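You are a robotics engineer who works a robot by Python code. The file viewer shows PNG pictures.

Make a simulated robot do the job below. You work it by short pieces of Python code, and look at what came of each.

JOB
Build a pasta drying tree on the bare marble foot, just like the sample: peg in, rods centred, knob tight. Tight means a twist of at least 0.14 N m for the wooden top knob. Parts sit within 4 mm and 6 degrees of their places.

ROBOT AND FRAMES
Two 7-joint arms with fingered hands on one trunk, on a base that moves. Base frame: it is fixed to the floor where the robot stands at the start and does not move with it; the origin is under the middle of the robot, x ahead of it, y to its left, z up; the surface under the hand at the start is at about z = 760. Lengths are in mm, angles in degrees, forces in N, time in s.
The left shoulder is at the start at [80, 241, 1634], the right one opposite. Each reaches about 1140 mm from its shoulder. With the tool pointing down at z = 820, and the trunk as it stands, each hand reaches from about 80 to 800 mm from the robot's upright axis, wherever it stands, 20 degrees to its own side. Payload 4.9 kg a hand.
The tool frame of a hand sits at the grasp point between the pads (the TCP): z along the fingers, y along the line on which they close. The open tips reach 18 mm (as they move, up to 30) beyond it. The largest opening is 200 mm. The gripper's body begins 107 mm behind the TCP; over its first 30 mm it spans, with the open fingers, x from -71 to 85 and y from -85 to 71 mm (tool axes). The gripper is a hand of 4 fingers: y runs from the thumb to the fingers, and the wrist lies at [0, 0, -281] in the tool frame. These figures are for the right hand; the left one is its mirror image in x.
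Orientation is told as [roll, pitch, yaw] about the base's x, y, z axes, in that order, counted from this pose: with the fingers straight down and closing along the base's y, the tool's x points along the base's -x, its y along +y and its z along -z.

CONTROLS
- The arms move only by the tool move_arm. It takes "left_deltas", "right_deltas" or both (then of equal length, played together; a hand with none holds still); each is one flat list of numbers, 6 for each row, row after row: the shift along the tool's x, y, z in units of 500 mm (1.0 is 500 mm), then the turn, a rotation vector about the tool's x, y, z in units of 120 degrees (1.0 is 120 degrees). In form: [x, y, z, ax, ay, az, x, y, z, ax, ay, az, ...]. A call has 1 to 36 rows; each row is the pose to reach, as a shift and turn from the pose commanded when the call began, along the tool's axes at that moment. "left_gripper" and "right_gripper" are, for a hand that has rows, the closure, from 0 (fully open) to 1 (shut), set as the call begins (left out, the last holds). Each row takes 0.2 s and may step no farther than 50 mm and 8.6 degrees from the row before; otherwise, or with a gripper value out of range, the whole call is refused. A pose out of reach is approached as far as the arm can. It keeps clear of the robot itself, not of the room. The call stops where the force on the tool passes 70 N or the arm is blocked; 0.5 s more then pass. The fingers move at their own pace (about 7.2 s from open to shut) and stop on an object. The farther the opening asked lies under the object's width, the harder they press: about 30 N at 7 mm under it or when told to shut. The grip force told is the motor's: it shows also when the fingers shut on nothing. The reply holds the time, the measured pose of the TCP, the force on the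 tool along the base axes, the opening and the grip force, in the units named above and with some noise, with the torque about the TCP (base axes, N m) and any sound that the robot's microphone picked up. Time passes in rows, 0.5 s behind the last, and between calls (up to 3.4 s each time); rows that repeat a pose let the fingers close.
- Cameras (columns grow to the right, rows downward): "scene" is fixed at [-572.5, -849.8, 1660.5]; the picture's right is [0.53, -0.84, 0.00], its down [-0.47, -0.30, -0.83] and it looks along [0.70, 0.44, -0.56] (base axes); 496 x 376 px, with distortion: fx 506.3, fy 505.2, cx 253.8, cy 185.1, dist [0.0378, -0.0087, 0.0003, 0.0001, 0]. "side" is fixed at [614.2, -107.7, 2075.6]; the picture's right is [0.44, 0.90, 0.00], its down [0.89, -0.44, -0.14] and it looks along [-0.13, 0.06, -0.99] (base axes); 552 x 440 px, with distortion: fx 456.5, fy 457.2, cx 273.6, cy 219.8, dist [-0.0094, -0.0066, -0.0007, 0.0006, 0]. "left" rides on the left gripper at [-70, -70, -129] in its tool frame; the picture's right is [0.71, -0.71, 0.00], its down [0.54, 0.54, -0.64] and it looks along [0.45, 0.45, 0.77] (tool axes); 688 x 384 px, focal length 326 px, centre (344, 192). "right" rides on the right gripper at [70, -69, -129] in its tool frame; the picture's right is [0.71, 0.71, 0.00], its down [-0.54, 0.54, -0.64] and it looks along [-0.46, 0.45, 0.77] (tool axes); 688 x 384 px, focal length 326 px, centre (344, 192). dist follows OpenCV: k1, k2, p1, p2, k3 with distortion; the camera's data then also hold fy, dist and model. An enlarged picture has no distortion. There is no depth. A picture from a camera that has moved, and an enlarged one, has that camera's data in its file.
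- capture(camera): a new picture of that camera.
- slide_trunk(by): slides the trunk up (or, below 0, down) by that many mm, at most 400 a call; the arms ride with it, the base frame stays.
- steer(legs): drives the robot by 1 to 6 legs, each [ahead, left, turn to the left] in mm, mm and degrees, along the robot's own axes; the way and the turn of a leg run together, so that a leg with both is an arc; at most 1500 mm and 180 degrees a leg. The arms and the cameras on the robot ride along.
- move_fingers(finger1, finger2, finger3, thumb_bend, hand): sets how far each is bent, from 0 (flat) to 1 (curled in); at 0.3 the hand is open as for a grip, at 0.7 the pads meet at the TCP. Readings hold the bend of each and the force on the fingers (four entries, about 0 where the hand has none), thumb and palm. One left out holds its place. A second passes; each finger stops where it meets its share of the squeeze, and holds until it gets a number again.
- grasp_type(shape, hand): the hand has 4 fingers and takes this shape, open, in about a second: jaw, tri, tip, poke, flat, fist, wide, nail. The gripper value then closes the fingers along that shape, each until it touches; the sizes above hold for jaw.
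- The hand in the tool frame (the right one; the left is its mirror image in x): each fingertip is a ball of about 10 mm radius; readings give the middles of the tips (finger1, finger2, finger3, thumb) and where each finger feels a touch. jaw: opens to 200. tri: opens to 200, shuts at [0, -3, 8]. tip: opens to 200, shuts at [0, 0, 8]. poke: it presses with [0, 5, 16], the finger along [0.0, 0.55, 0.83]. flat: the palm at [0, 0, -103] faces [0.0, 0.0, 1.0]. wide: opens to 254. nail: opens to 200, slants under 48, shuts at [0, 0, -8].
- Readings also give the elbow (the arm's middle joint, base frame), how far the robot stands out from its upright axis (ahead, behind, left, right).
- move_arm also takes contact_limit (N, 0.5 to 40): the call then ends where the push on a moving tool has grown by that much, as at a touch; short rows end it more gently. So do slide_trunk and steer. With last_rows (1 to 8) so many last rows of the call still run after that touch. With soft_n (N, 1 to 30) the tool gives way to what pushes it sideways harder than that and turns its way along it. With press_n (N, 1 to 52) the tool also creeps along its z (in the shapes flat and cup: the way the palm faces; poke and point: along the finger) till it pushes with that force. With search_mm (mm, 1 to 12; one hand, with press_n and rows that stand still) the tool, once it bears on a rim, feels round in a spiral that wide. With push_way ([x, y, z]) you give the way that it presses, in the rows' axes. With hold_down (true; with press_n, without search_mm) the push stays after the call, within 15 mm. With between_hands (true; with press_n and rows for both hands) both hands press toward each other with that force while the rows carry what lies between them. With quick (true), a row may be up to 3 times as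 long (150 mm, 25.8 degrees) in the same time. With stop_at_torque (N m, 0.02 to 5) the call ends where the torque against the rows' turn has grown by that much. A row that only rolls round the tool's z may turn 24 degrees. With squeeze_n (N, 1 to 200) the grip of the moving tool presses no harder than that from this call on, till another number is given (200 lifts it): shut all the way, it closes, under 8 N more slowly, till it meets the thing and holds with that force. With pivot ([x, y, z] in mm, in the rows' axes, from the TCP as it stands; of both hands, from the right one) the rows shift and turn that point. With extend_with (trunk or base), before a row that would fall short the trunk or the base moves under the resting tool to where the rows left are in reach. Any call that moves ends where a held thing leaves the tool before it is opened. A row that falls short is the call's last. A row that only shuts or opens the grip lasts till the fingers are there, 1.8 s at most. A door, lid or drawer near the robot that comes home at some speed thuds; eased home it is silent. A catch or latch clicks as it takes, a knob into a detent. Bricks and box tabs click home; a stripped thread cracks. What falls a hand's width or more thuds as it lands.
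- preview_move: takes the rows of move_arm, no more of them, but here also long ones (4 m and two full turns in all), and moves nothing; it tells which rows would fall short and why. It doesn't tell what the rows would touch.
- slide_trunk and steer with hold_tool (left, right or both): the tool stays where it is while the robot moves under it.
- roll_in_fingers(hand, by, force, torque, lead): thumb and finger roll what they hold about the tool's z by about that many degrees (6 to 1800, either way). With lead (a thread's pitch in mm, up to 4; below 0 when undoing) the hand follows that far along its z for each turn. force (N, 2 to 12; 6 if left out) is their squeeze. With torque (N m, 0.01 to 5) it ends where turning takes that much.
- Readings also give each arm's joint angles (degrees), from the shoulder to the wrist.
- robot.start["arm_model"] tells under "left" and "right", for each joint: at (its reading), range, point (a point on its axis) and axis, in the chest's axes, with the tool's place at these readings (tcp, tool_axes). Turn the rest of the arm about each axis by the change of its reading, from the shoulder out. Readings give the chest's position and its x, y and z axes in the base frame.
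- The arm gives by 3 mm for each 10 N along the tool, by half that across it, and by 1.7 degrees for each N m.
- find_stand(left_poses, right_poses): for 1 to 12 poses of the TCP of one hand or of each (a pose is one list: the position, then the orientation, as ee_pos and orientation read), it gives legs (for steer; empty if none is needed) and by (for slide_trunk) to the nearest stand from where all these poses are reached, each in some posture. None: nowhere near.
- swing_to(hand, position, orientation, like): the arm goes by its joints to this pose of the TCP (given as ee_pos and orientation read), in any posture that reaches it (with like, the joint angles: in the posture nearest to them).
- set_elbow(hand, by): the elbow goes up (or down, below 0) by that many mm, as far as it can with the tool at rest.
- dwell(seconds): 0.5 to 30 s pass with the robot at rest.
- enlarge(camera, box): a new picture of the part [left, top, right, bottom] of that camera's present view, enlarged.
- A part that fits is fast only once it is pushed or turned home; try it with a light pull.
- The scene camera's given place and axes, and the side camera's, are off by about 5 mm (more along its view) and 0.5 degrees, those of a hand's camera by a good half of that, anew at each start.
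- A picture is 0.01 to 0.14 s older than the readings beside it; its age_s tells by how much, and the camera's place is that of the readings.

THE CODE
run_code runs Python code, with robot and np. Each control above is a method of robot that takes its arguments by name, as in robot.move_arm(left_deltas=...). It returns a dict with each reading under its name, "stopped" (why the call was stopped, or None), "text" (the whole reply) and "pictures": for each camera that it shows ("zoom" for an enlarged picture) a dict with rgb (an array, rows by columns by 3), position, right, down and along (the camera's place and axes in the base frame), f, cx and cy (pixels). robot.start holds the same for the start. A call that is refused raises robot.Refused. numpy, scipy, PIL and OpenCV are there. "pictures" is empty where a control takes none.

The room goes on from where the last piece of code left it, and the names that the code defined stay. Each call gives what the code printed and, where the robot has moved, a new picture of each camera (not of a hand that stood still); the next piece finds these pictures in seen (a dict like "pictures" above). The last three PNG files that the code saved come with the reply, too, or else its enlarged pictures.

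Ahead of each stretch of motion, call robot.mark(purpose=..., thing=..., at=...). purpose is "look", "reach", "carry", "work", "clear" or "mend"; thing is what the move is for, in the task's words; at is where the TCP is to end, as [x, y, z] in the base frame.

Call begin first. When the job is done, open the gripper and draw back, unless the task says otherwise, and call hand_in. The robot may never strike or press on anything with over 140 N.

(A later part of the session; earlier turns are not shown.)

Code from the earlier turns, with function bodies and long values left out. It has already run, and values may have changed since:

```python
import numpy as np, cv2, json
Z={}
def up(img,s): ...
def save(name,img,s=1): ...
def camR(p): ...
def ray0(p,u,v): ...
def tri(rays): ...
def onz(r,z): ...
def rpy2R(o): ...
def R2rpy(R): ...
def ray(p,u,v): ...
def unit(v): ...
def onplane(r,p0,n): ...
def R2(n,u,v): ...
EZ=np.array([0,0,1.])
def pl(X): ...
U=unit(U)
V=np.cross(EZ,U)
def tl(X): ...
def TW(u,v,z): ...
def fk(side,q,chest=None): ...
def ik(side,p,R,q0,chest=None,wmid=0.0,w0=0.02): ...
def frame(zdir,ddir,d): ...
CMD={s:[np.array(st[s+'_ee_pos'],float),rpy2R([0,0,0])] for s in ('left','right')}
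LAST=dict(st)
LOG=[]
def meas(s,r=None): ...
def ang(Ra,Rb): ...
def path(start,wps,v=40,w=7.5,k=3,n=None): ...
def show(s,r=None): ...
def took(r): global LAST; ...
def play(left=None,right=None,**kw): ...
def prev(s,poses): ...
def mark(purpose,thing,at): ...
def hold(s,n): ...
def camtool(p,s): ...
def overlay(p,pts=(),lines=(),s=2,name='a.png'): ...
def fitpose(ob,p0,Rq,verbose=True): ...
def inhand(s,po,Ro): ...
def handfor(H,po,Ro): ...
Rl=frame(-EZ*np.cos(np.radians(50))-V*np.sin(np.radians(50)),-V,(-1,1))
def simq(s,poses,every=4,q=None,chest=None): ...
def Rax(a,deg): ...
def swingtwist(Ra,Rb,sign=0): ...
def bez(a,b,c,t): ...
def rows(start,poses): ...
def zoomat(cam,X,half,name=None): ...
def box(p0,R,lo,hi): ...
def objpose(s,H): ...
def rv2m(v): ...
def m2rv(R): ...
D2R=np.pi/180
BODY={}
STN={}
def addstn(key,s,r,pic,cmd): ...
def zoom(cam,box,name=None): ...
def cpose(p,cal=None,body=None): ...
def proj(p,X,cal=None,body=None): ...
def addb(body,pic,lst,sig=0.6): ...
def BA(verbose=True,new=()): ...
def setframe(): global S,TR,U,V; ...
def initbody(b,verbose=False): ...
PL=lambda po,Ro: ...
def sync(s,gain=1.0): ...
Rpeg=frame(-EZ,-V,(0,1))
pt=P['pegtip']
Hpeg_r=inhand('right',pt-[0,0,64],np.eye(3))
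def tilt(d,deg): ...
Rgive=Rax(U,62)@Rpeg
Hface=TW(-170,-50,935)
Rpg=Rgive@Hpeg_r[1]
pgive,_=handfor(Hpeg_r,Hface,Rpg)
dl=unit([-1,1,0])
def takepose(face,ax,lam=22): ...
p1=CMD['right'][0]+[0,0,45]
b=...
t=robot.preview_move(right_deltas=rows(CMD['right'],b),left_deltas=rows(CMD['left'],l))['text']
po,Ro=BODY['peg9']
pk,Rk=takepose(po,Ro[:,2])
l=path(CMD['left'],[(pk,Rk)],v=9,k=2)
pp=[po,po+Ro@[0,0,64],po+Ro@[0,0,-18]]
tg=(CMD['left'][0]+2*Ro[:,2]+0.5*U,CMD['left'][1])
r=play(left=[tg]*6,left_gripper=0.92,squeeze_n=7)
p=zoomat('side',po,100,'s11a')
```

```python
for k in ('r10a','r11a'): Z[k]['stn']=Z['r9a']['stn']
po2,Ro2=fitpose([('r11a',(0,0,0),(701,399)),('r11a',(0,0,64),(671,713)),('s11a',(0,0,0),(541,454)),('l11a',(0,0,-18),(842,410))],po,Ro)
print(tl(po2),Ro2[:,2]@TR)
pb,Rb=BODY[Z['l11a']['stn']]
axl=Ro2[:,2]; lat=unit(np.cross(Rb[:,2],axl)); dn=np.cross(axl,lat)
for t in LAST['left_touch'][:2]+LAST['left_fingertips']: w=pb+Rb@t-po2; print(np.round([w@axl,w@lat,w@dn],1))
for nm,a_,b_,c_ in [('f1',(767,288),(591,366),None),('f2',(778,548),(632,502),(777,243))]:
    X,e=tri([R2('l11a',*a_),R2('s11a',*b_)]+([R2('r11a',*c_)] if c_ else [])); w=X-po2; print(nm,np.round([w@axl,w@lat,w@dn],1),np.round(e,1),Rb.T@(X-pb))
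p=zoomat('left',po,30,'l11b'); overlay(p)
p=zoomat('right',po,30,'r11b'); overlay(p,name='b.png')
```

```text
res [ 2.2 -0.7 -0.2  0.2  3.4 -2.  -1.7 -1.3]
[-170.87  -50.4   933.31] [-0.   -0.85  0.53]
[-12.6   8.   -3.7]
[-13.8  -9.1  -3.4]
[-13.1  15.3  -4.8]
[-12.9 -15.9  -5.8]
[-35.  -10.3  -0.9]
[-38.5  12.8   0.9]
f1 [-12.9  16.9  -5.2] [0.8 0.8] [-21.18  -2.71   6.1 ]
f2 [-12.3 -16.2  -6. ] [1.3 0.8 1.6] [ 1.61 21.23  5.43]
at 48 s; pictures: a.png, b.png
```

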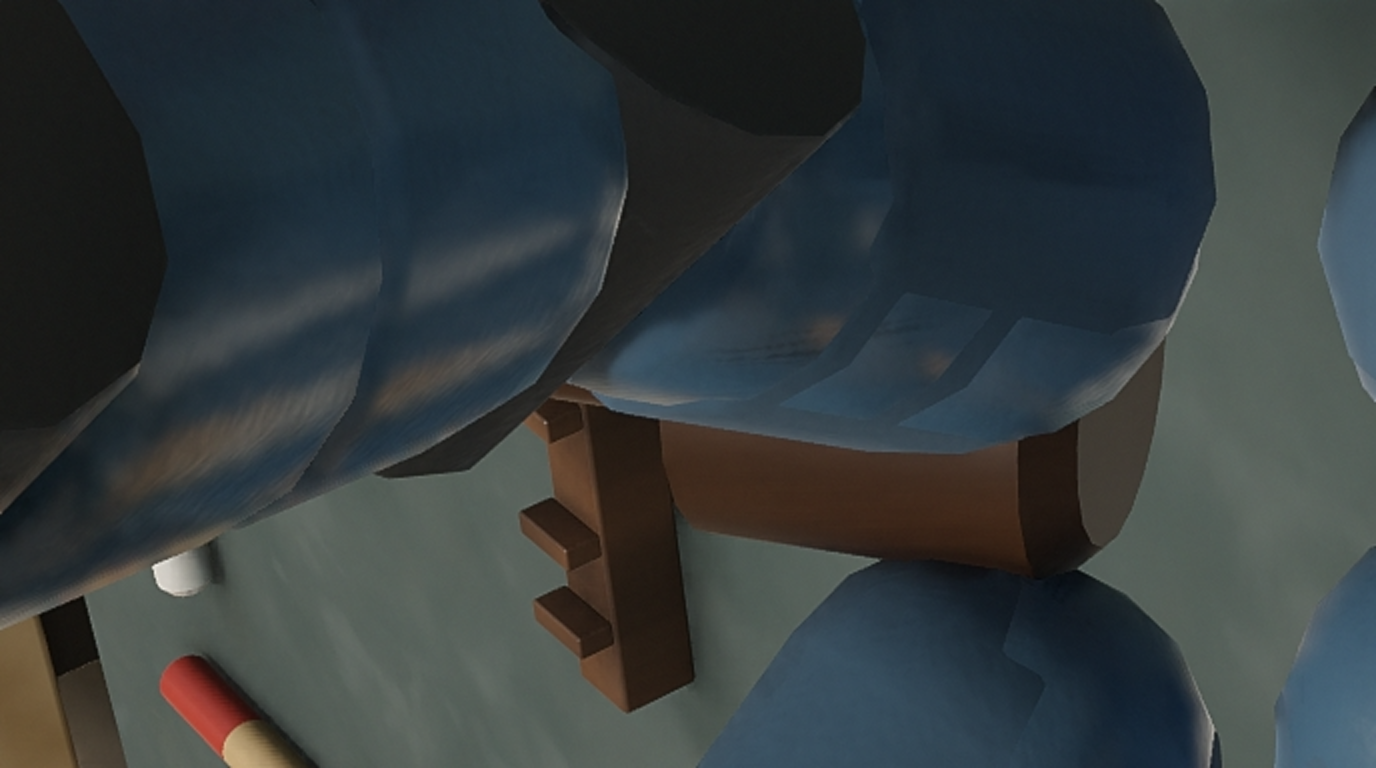

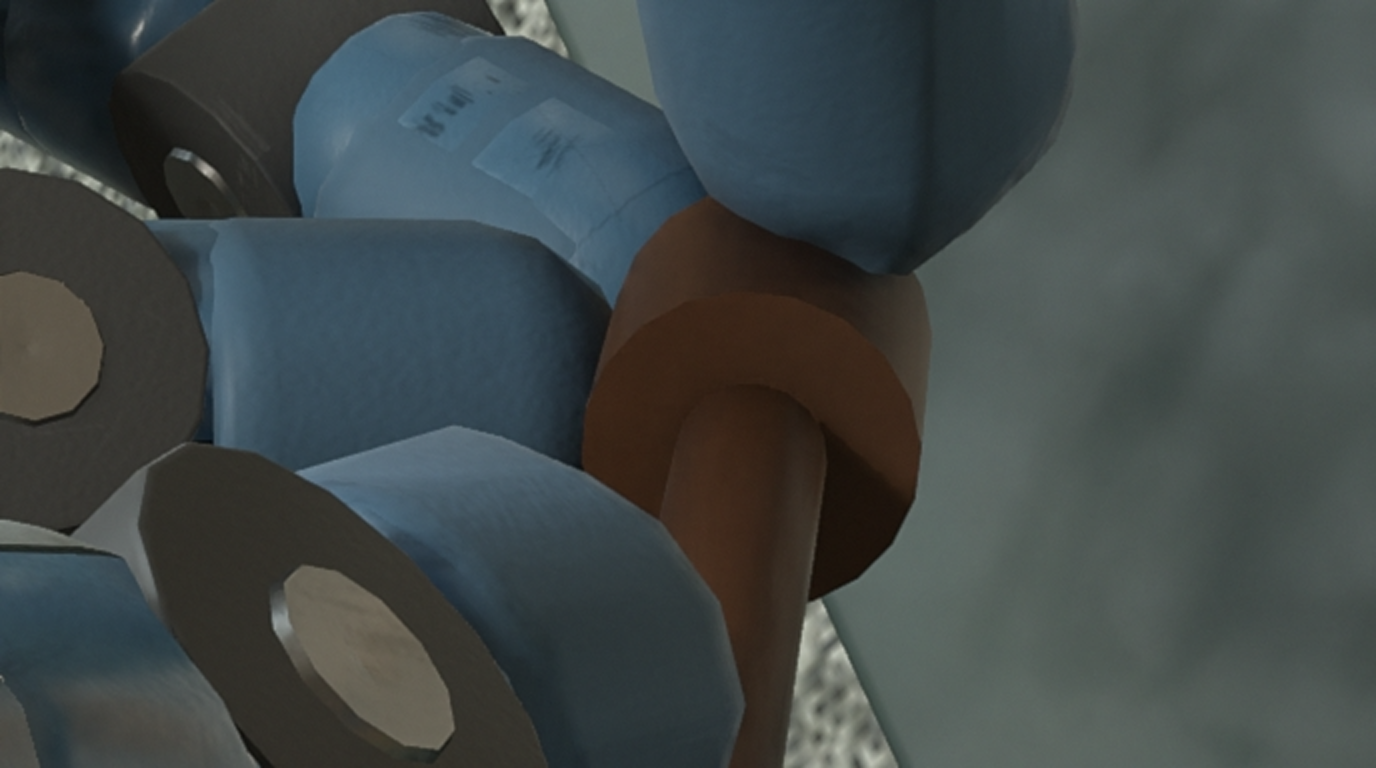

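```python
d1=R2('r11a',701,399)[1]; d2=R2('r11b',752,453)[1]; print('creep mm',np.linalg.norm(d1-d2)*210)
p=zoomat('right',po,30,'r11c'); p['stn']=Z['r9a']['stn']
print(np.abs(p['rgb'].astype(int)-Z['r11b']['rgb']).mean())
def circle(c,ax,r,n=40):
    a=unit(np.cross(ax,[.3,.2,1])); b=np.cross(unit(ax),a); t=np.linspace(0,2*np.pi,n)
    return c+r*(np.outer(np.cos(t),a)+np.outer(np.sin(t),b))
overlay(p,lines=[circle(po2,axl,9)]); overlay(Z['r11a'],lines=[circle(po2,axl,9)],name='b.png')
```

```text
creep mm 2.5793547684193974
1.999102925145349
at 51 s; pictures: a.png, b.png
```

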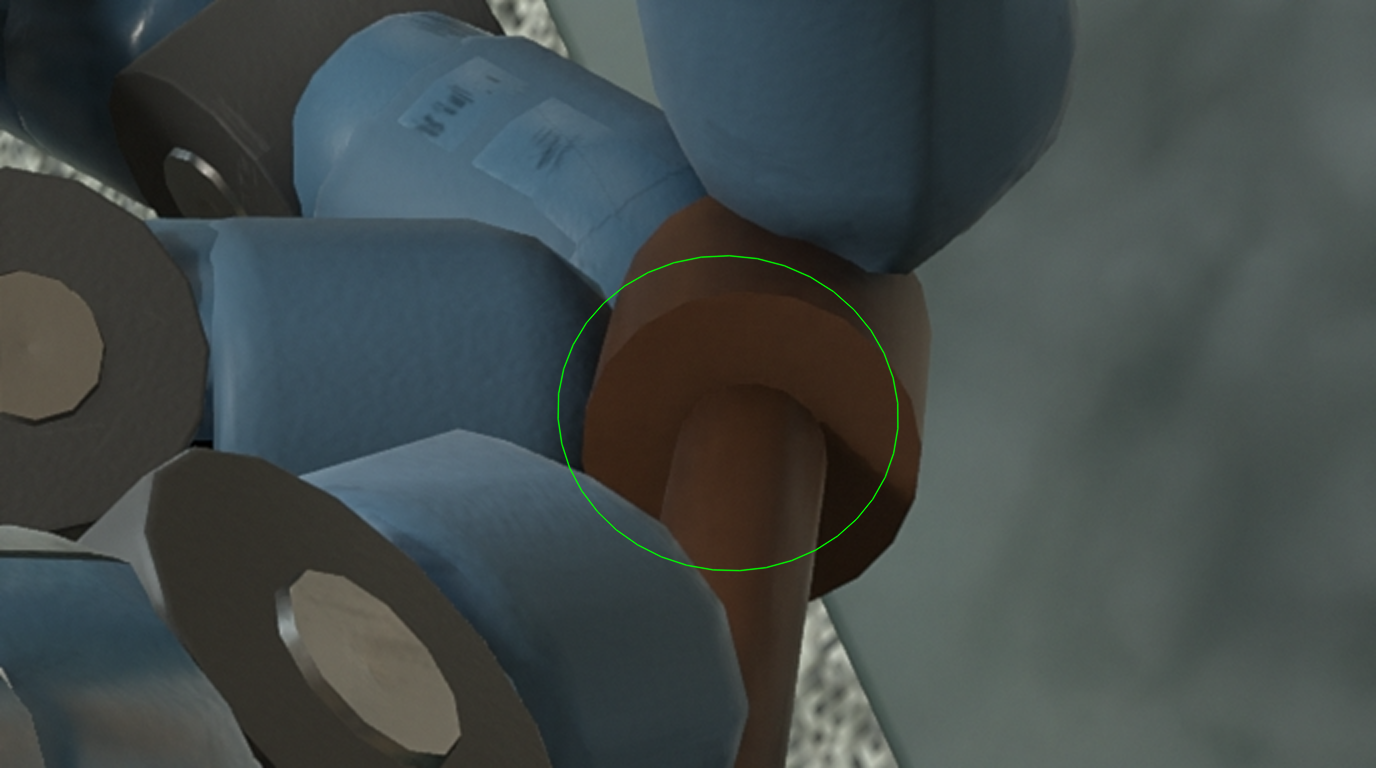

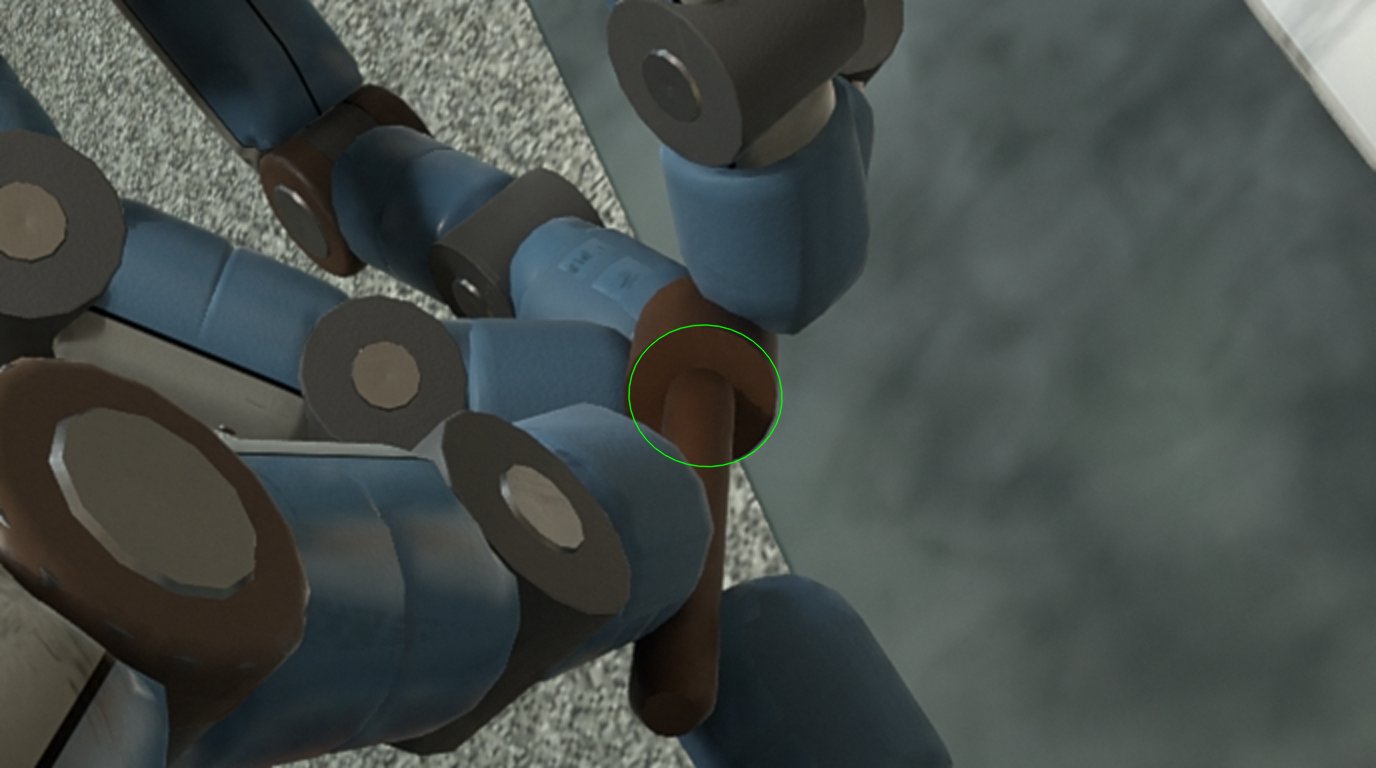

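```python
for k in ('r11a','r11b','r11c'): print(k,Z[k]['f'],Z[k]['cx'],Z[k]['cy'],Z[k]['position'],Z[k]['along'])
def nd(k,u,v): return np.array([(u/2-Z[k]['cx'])/Z[k]['f'],(v/2-Z[k]['cy'])/Z[k]['f']])*1000
print('thumb cap',nd('r11a',543,508),nd('r11b',362,660),nd('r11c',367,664))
print('left cap',nd('r11a',386,374),nd('r11b',28,346))
print('head',nd('r11a',701,399),nd('r11b',752,453))
mark('mend','peg',CMD['left'][0])
r=play(left=hold('left',3),left_gripper=0.78)
print(r['right_ft_force'],r['right_fingertips'],r['right_finger forces'])
p=zoomat('left',po,80,'l12a'); overlay(p,pp)
p=zoomat('right',po,80,'r12a'); p['stn']=Z['r9a']['stn']; overlay(p,pp,name='b.png')
p=zoomat('side',po,100,'s12a'); overlay(p,pp,name='c.png')
```

```text
r11a 880.6 349.0 385.0 [ 349.3 -142.4 1084.5] [-0.37  0.53 -0.76]
r11b 1958.4 355.7 622.7 [ 349.3 -142.5 1084.6] [-0.37  0.53 -0.76]
r11c 1958.4 355.7 622.7 [ 349.3 -142.5 1084.6] [-0.37  0.53 -0.76]
thumb cap [ -88.01 -148.76] [ -89.21 -149.46] [ -87.93 -148.44]
left cap [-177.15 -224.85] [-174.48 -229.63]
head [   1.7  -210.65] [  10.37 -202.31]
left t=52.1 uvz [-171.18  -24.09  924.2 ] off cmd [-0.48 -0.19  0.83] [-0.17 -0.12 -0.26] F [-0.1, 0.0, -0.4] T [-0.06, 0.02, -0.04] w 44.4 gf 0.0
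   tips [[-31.7, 0.2, 8.8], [0.9, 31.8, 8.4], [31.0, 0.2, 7.9], [0.2, -31.2, 8.2]] ff [0.0, 0.0, 0.0, 0.0, 0.0, 0.0] q [-21.6, -24.4, 11.6, 105.0, 55.2, -83.8, -51.6] chest [0.4, 0.5, 1634.7]
   extra {'left_mean force': [-0.1, 0.11, 0.3], 'right_mean force': [-0.11, 0.05, -0.19], 'right_touch': [None, [-1.2, 4.7, 8.0], None, [-1.0, -3.0, 8.5]], "left joints allow a turn about the tool's z of": [130.0, -200.0]}
[-0.3, 0.0, 0.3] [[115.2, 0.2, 6.0], [0.3, 11.8, 8.1], [-114.5, 0.0, 6.5], [-0.1, -10.0, 7.8]] [0.1, 8.6, 0.1, 0.0, 8.7, 0.1]
at 52 s; pictures: scene, left, side, a.png, b.png, c.png
```

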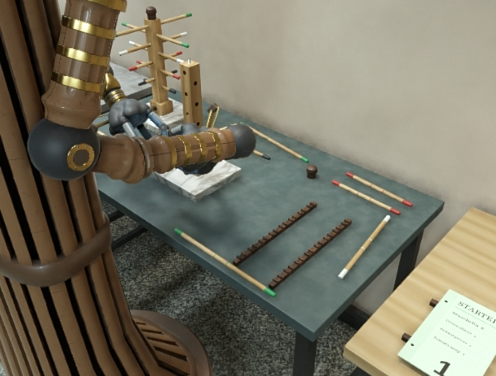

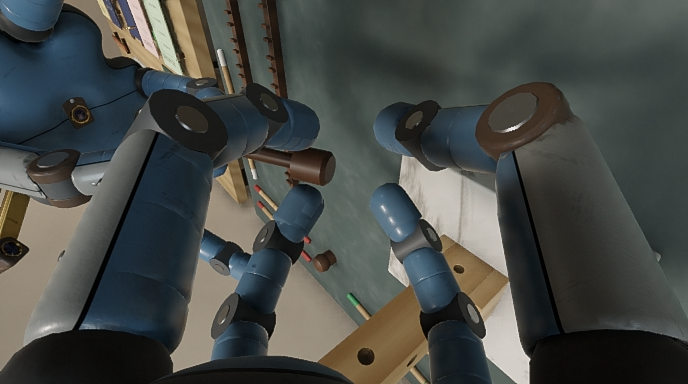

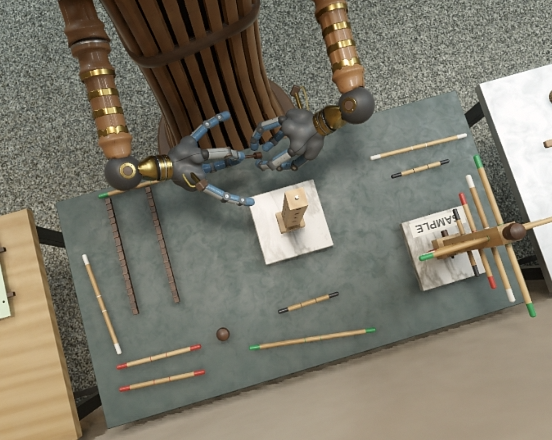

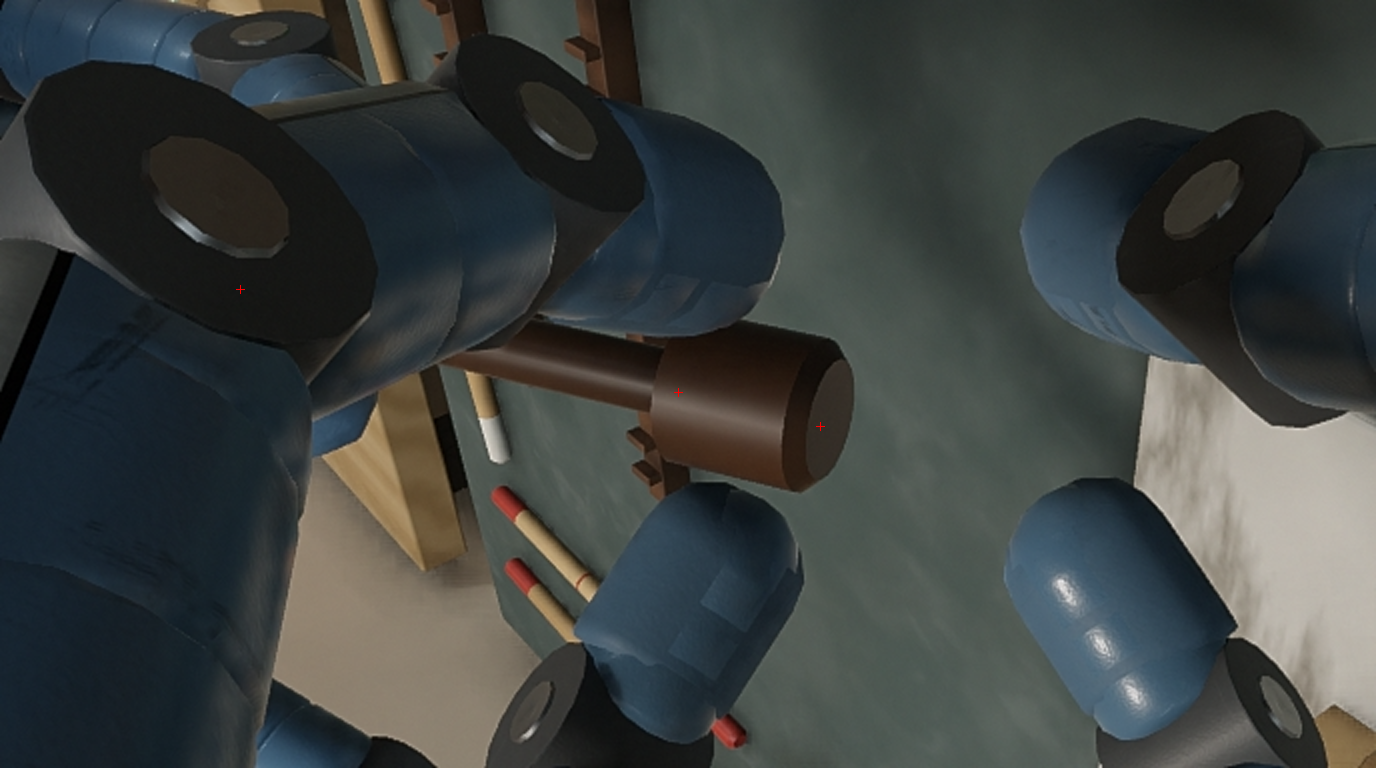

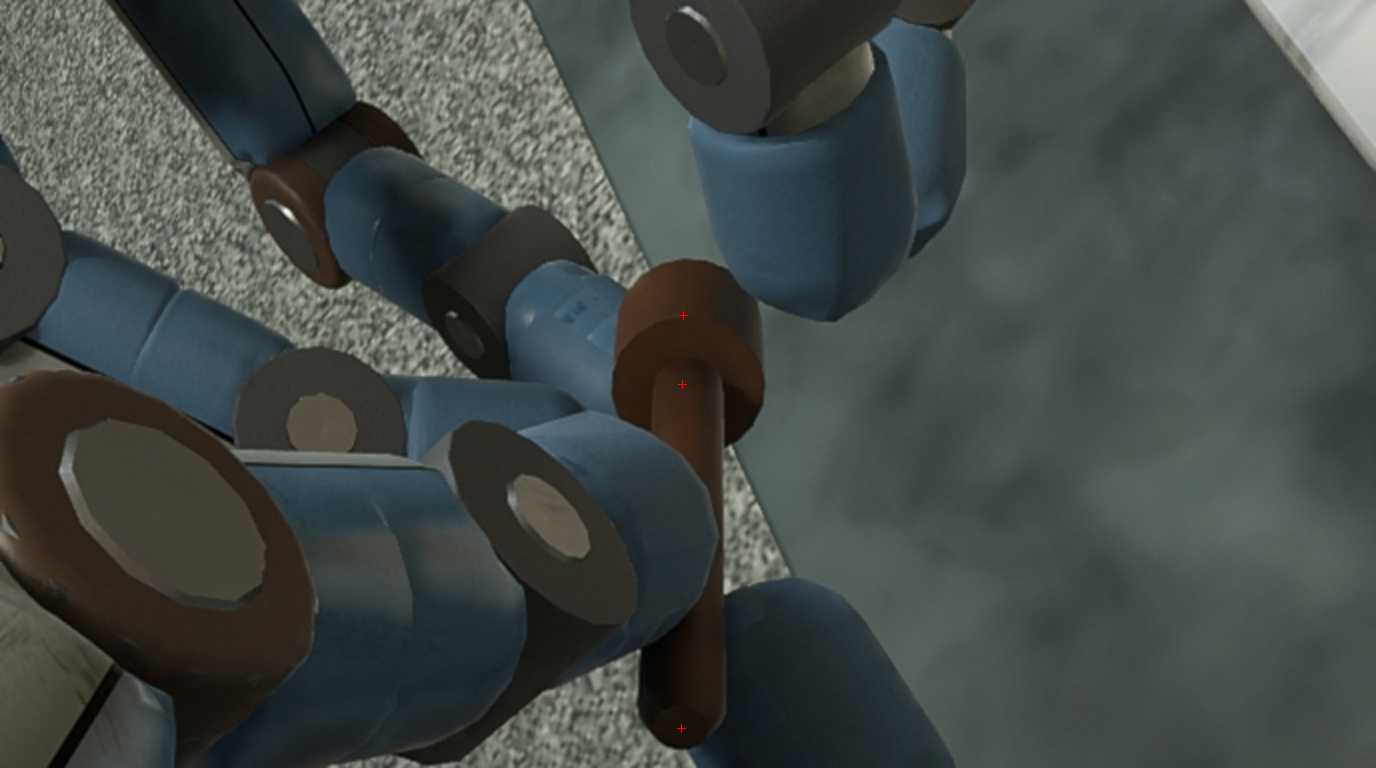

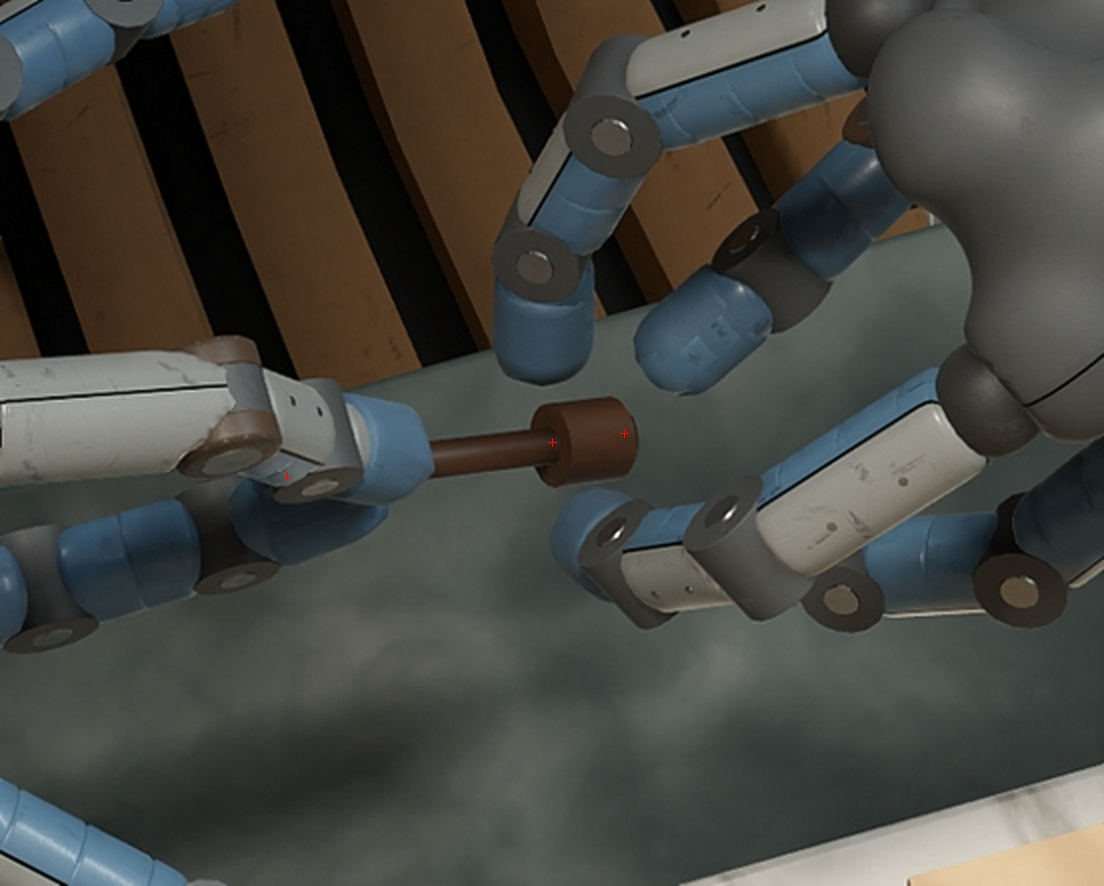

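```python
ax=Ro[:,2]; lat=unit(np.cross(Rb[:,2],ax)); dn=np.cross(ax,lat); print(dn@TR)
tg=(CMD['left'][0]+2.5*ax+4.0*dn,CMD['left'][1])
r=play(left=[tg]*2)
tg2=(tg[0]+1.5*ax,tg[1])
r=play(left=[tg]+[tg2]*5,left_gripper=0.92,squeeze_n=7)
print(r['right_ft_force'],r['right_fingertips'])
p=zoomat('left',po,80,'l13a'); overlay(p,pp)
p=zoomat('right',po,80,'r13a'); p['stn']=Z['r9a']['stn']; overlay(p,pp,name='b.png')
p=zoomat('side',po,100,'s13a'); overlay(p,pp,name='c.png')
```

```text
[-0.   -0.47 -0.88]
left t=52.7 uvz [-170.22  -26.77  923.5 ] off cmd [0.7  1.03 2.5 ] [-0.17 -0.12 -0.26] F [-0.1, -0.4, 0.1] T [0.01, -0.02, -0.01] w 44.3 gf 0.1
   tips [[-31.7, 0.2, 8.8], [0.9, 31.8, 8.4], [31.4, 0.3, 8.3], [0.2, -31.2, 8.2]] ff [0.0, 0.0, 0.1, 0.0, 0.1, 0.1] q [-21.7, -24.2, 11.1, 104.6, 55.0, -83.3, -51.5] chest [0.5, 0.4, 1634.7]
   extra {'right_touch': [None, [-1.0, 4.2, 8.3], None, [-1.3, -3.2, 8.3]], "left joints allow a turn about the tool's z of": [130.0, -200.0]}
left t=54.8 uvz [-172.3   -28.84  923.  ] off cmd [-1.48  0.64  1.31] [-0.17 -0.12 -0.26] F [-0.4, -2.2, 1.1] T [0.0, 0.0, -0.05] w 15.8 gf 0.1
   tips [[-20.3, -2.5, 9.0], [1.8, 19.9, 9.0], [18.0, -0.1, 8.1], [0.4, -18.4, 7.9]] ff [8.2, 8.1, 0.0, 0.0, 0.1, 0.0] q [-21.7, -24.3, 10.9, 104.8, 55.0, -83.1, -51.4] chest [0.4, 0.4, 1634.7]
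   extra {'left_mean force': [-0.41, -0.89, 0.69], 'left_touch': [[-15.6, 3.3, 8.0], [-3.5, 16.2, 8.8], None, None], 'right_mean force': [0.21, 0.65, -0.71], 'right_touch': [None, [0.1, 4.5, 8.8], None, [-1.7, -2.3, 8.5]], "left joints allow a turn about the tool's z of": [130.0, -200.0]}
[0.0, 2.0, -1.5] [[115.2, 0.2, 6.0], [0.3, 11.8, 8.1], [-114.5, 0.0, 6.5], [-0.1, -10.0, 7.8]]
at 55 s; pictures: scene, left, side, a.png, b.png, c.png
```

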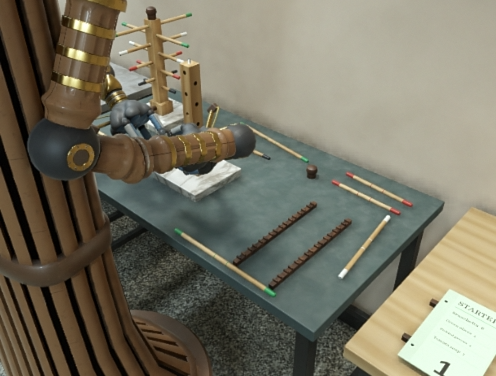

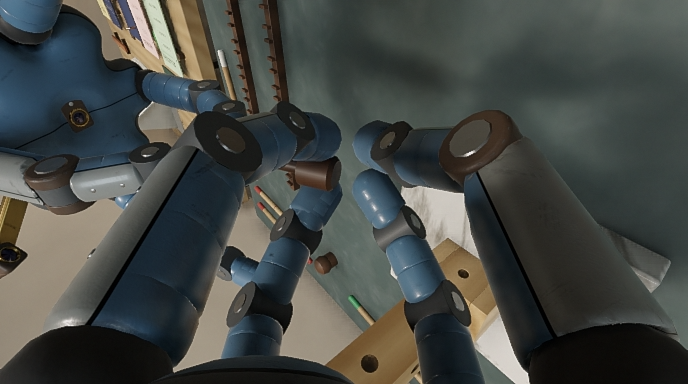

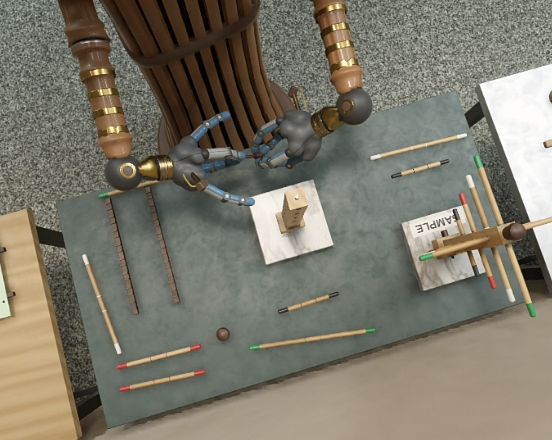

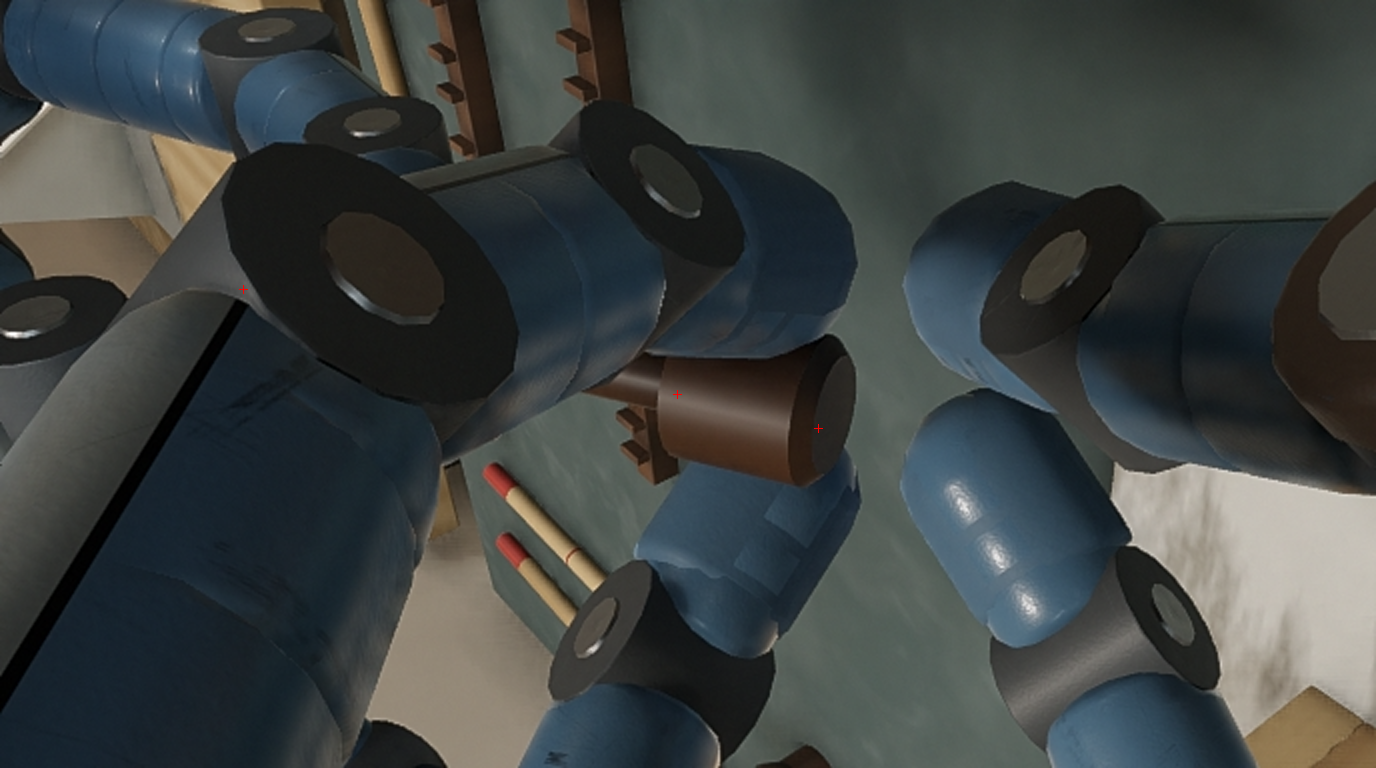

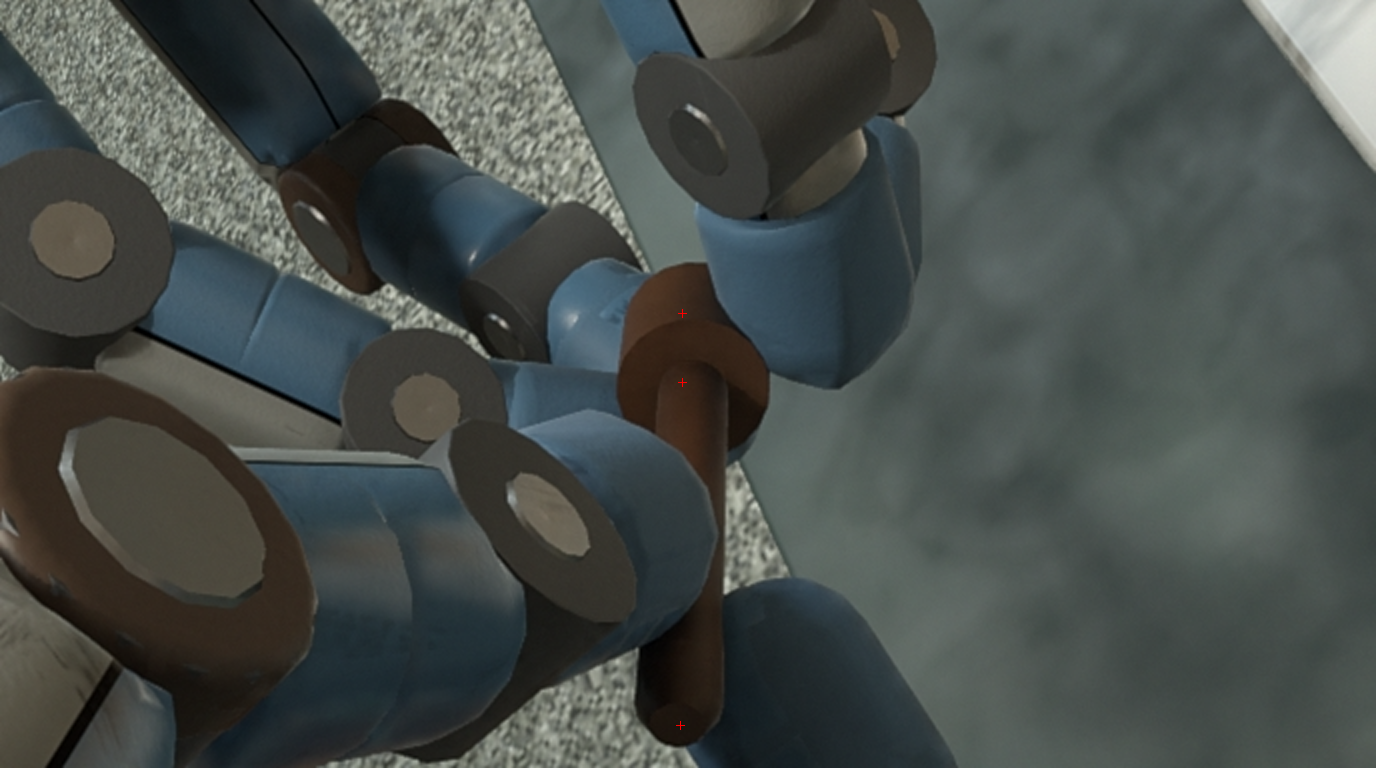

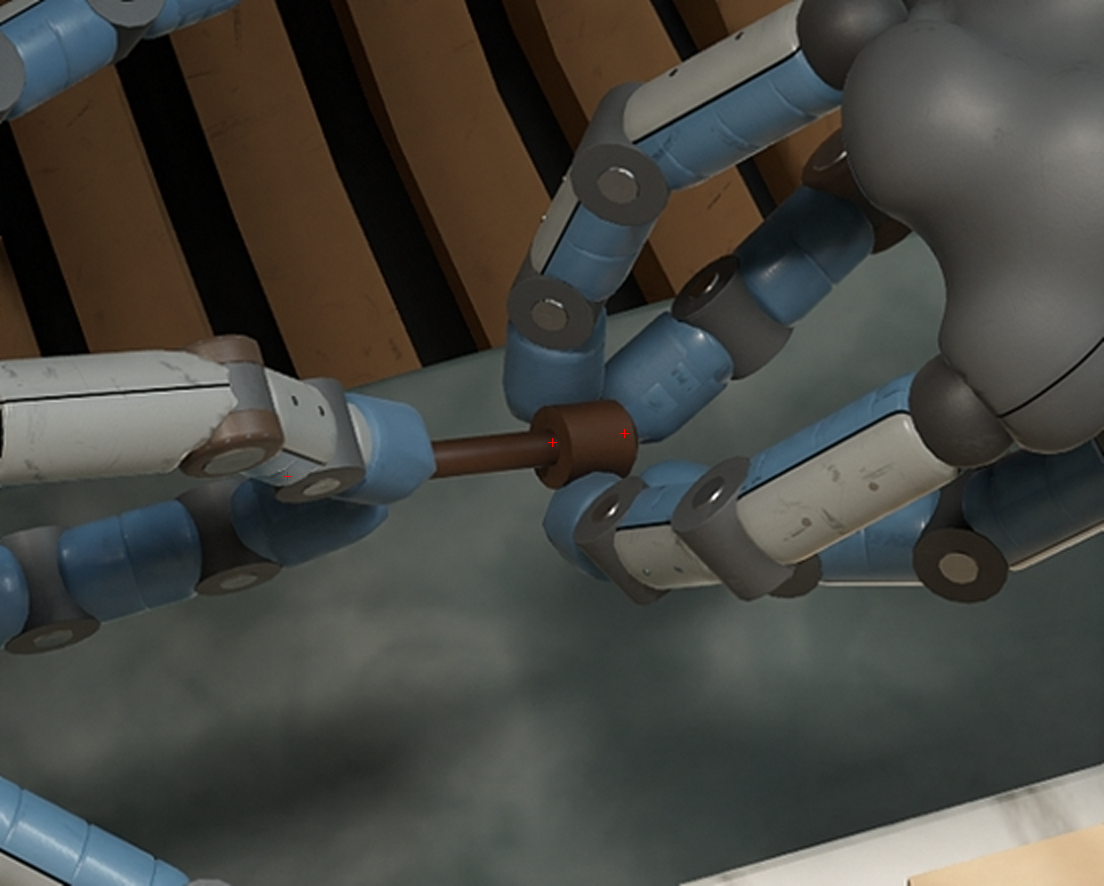

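```python
p0,Rs=CMD['right']; p1=p0-60*Rs[:,2]
mark('clear','peg',p1)
r=play(right=hold('right',1)+path(CMD['right'],[(p1,Rs)],v=14,k=3),right_gripper=0.85)
show('left')
p=zoomat('left',po,80,'l14a'); p['stn']=Z['l13a']['stn']; overlay(p,pp)
p=zoomat('right',po+25*ax,70,'r14a'); overlay(p,pp,name='b.png')
p=zoomat('side',po,100,'s14a'); overlay(p,pp,name='c.png')
```

```text
right t=58.8 uvz [-170.25 -151.33  990.2 ] off cmd [ 0.1  -0.24 -0.38] [-0.   -0.    0.04] F [0.3, 1.1, -0.2] T [0.02, 0.06, 0.01] w 28.4 gf 0.1
   tips [[146.1, -0.1, -13.4], [0.1, 24.7, 7.5], [-144.0, 0.4, -11.1], [0.2, -25.2, 8.1]] ff [0.0, 0.0, 0.0, 0.0, 0.0, 0.0] q [8.5, -33.5, 10.8, 112.3, 66.9, -92.9, 76.3] chest [0.3, 0.3, 1634.7]
   extra {'left_touch': [[-14.6, 3.4, 7.8], [-2.6, 14.8, 6.7], None, None], "right joints allow a turn about the tool's z of": [10.0, -250.0]}
left t=58.8 uvz [-172.33  -28.65  922.9 ] off cmd [-1.48  0.84  1.21] [-0.17 -0.12 -0.26] F [0.1, -0.4, -0.1] T [0.01, 0.01, -0.05] w 16.1 gf 0.1
   tips [[-20.1, -1.0, 9.0], [0.8, 19.7, 9.0], [18.0, -0.1, 8.1], [0.4, -18.4, 7.9]] ff [22.0, 21.7, 0.0, 0.0, 0.0, 0.0] q [-21.7, -24.3, 10.9, 104.8, 55.0, -83.1, -51.4] chest [0.3, 0.3, 1634.7]
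   extra {'left_touch': [[-14.6, 3.4, 7.8], [-2.6, 14.8, 6.7], None, None], "right joints allow a turn about the tool's z of": [10.0, -250.0]}
at 59 s; pictures: scene, right, side, a.png, b.png, c.png
```

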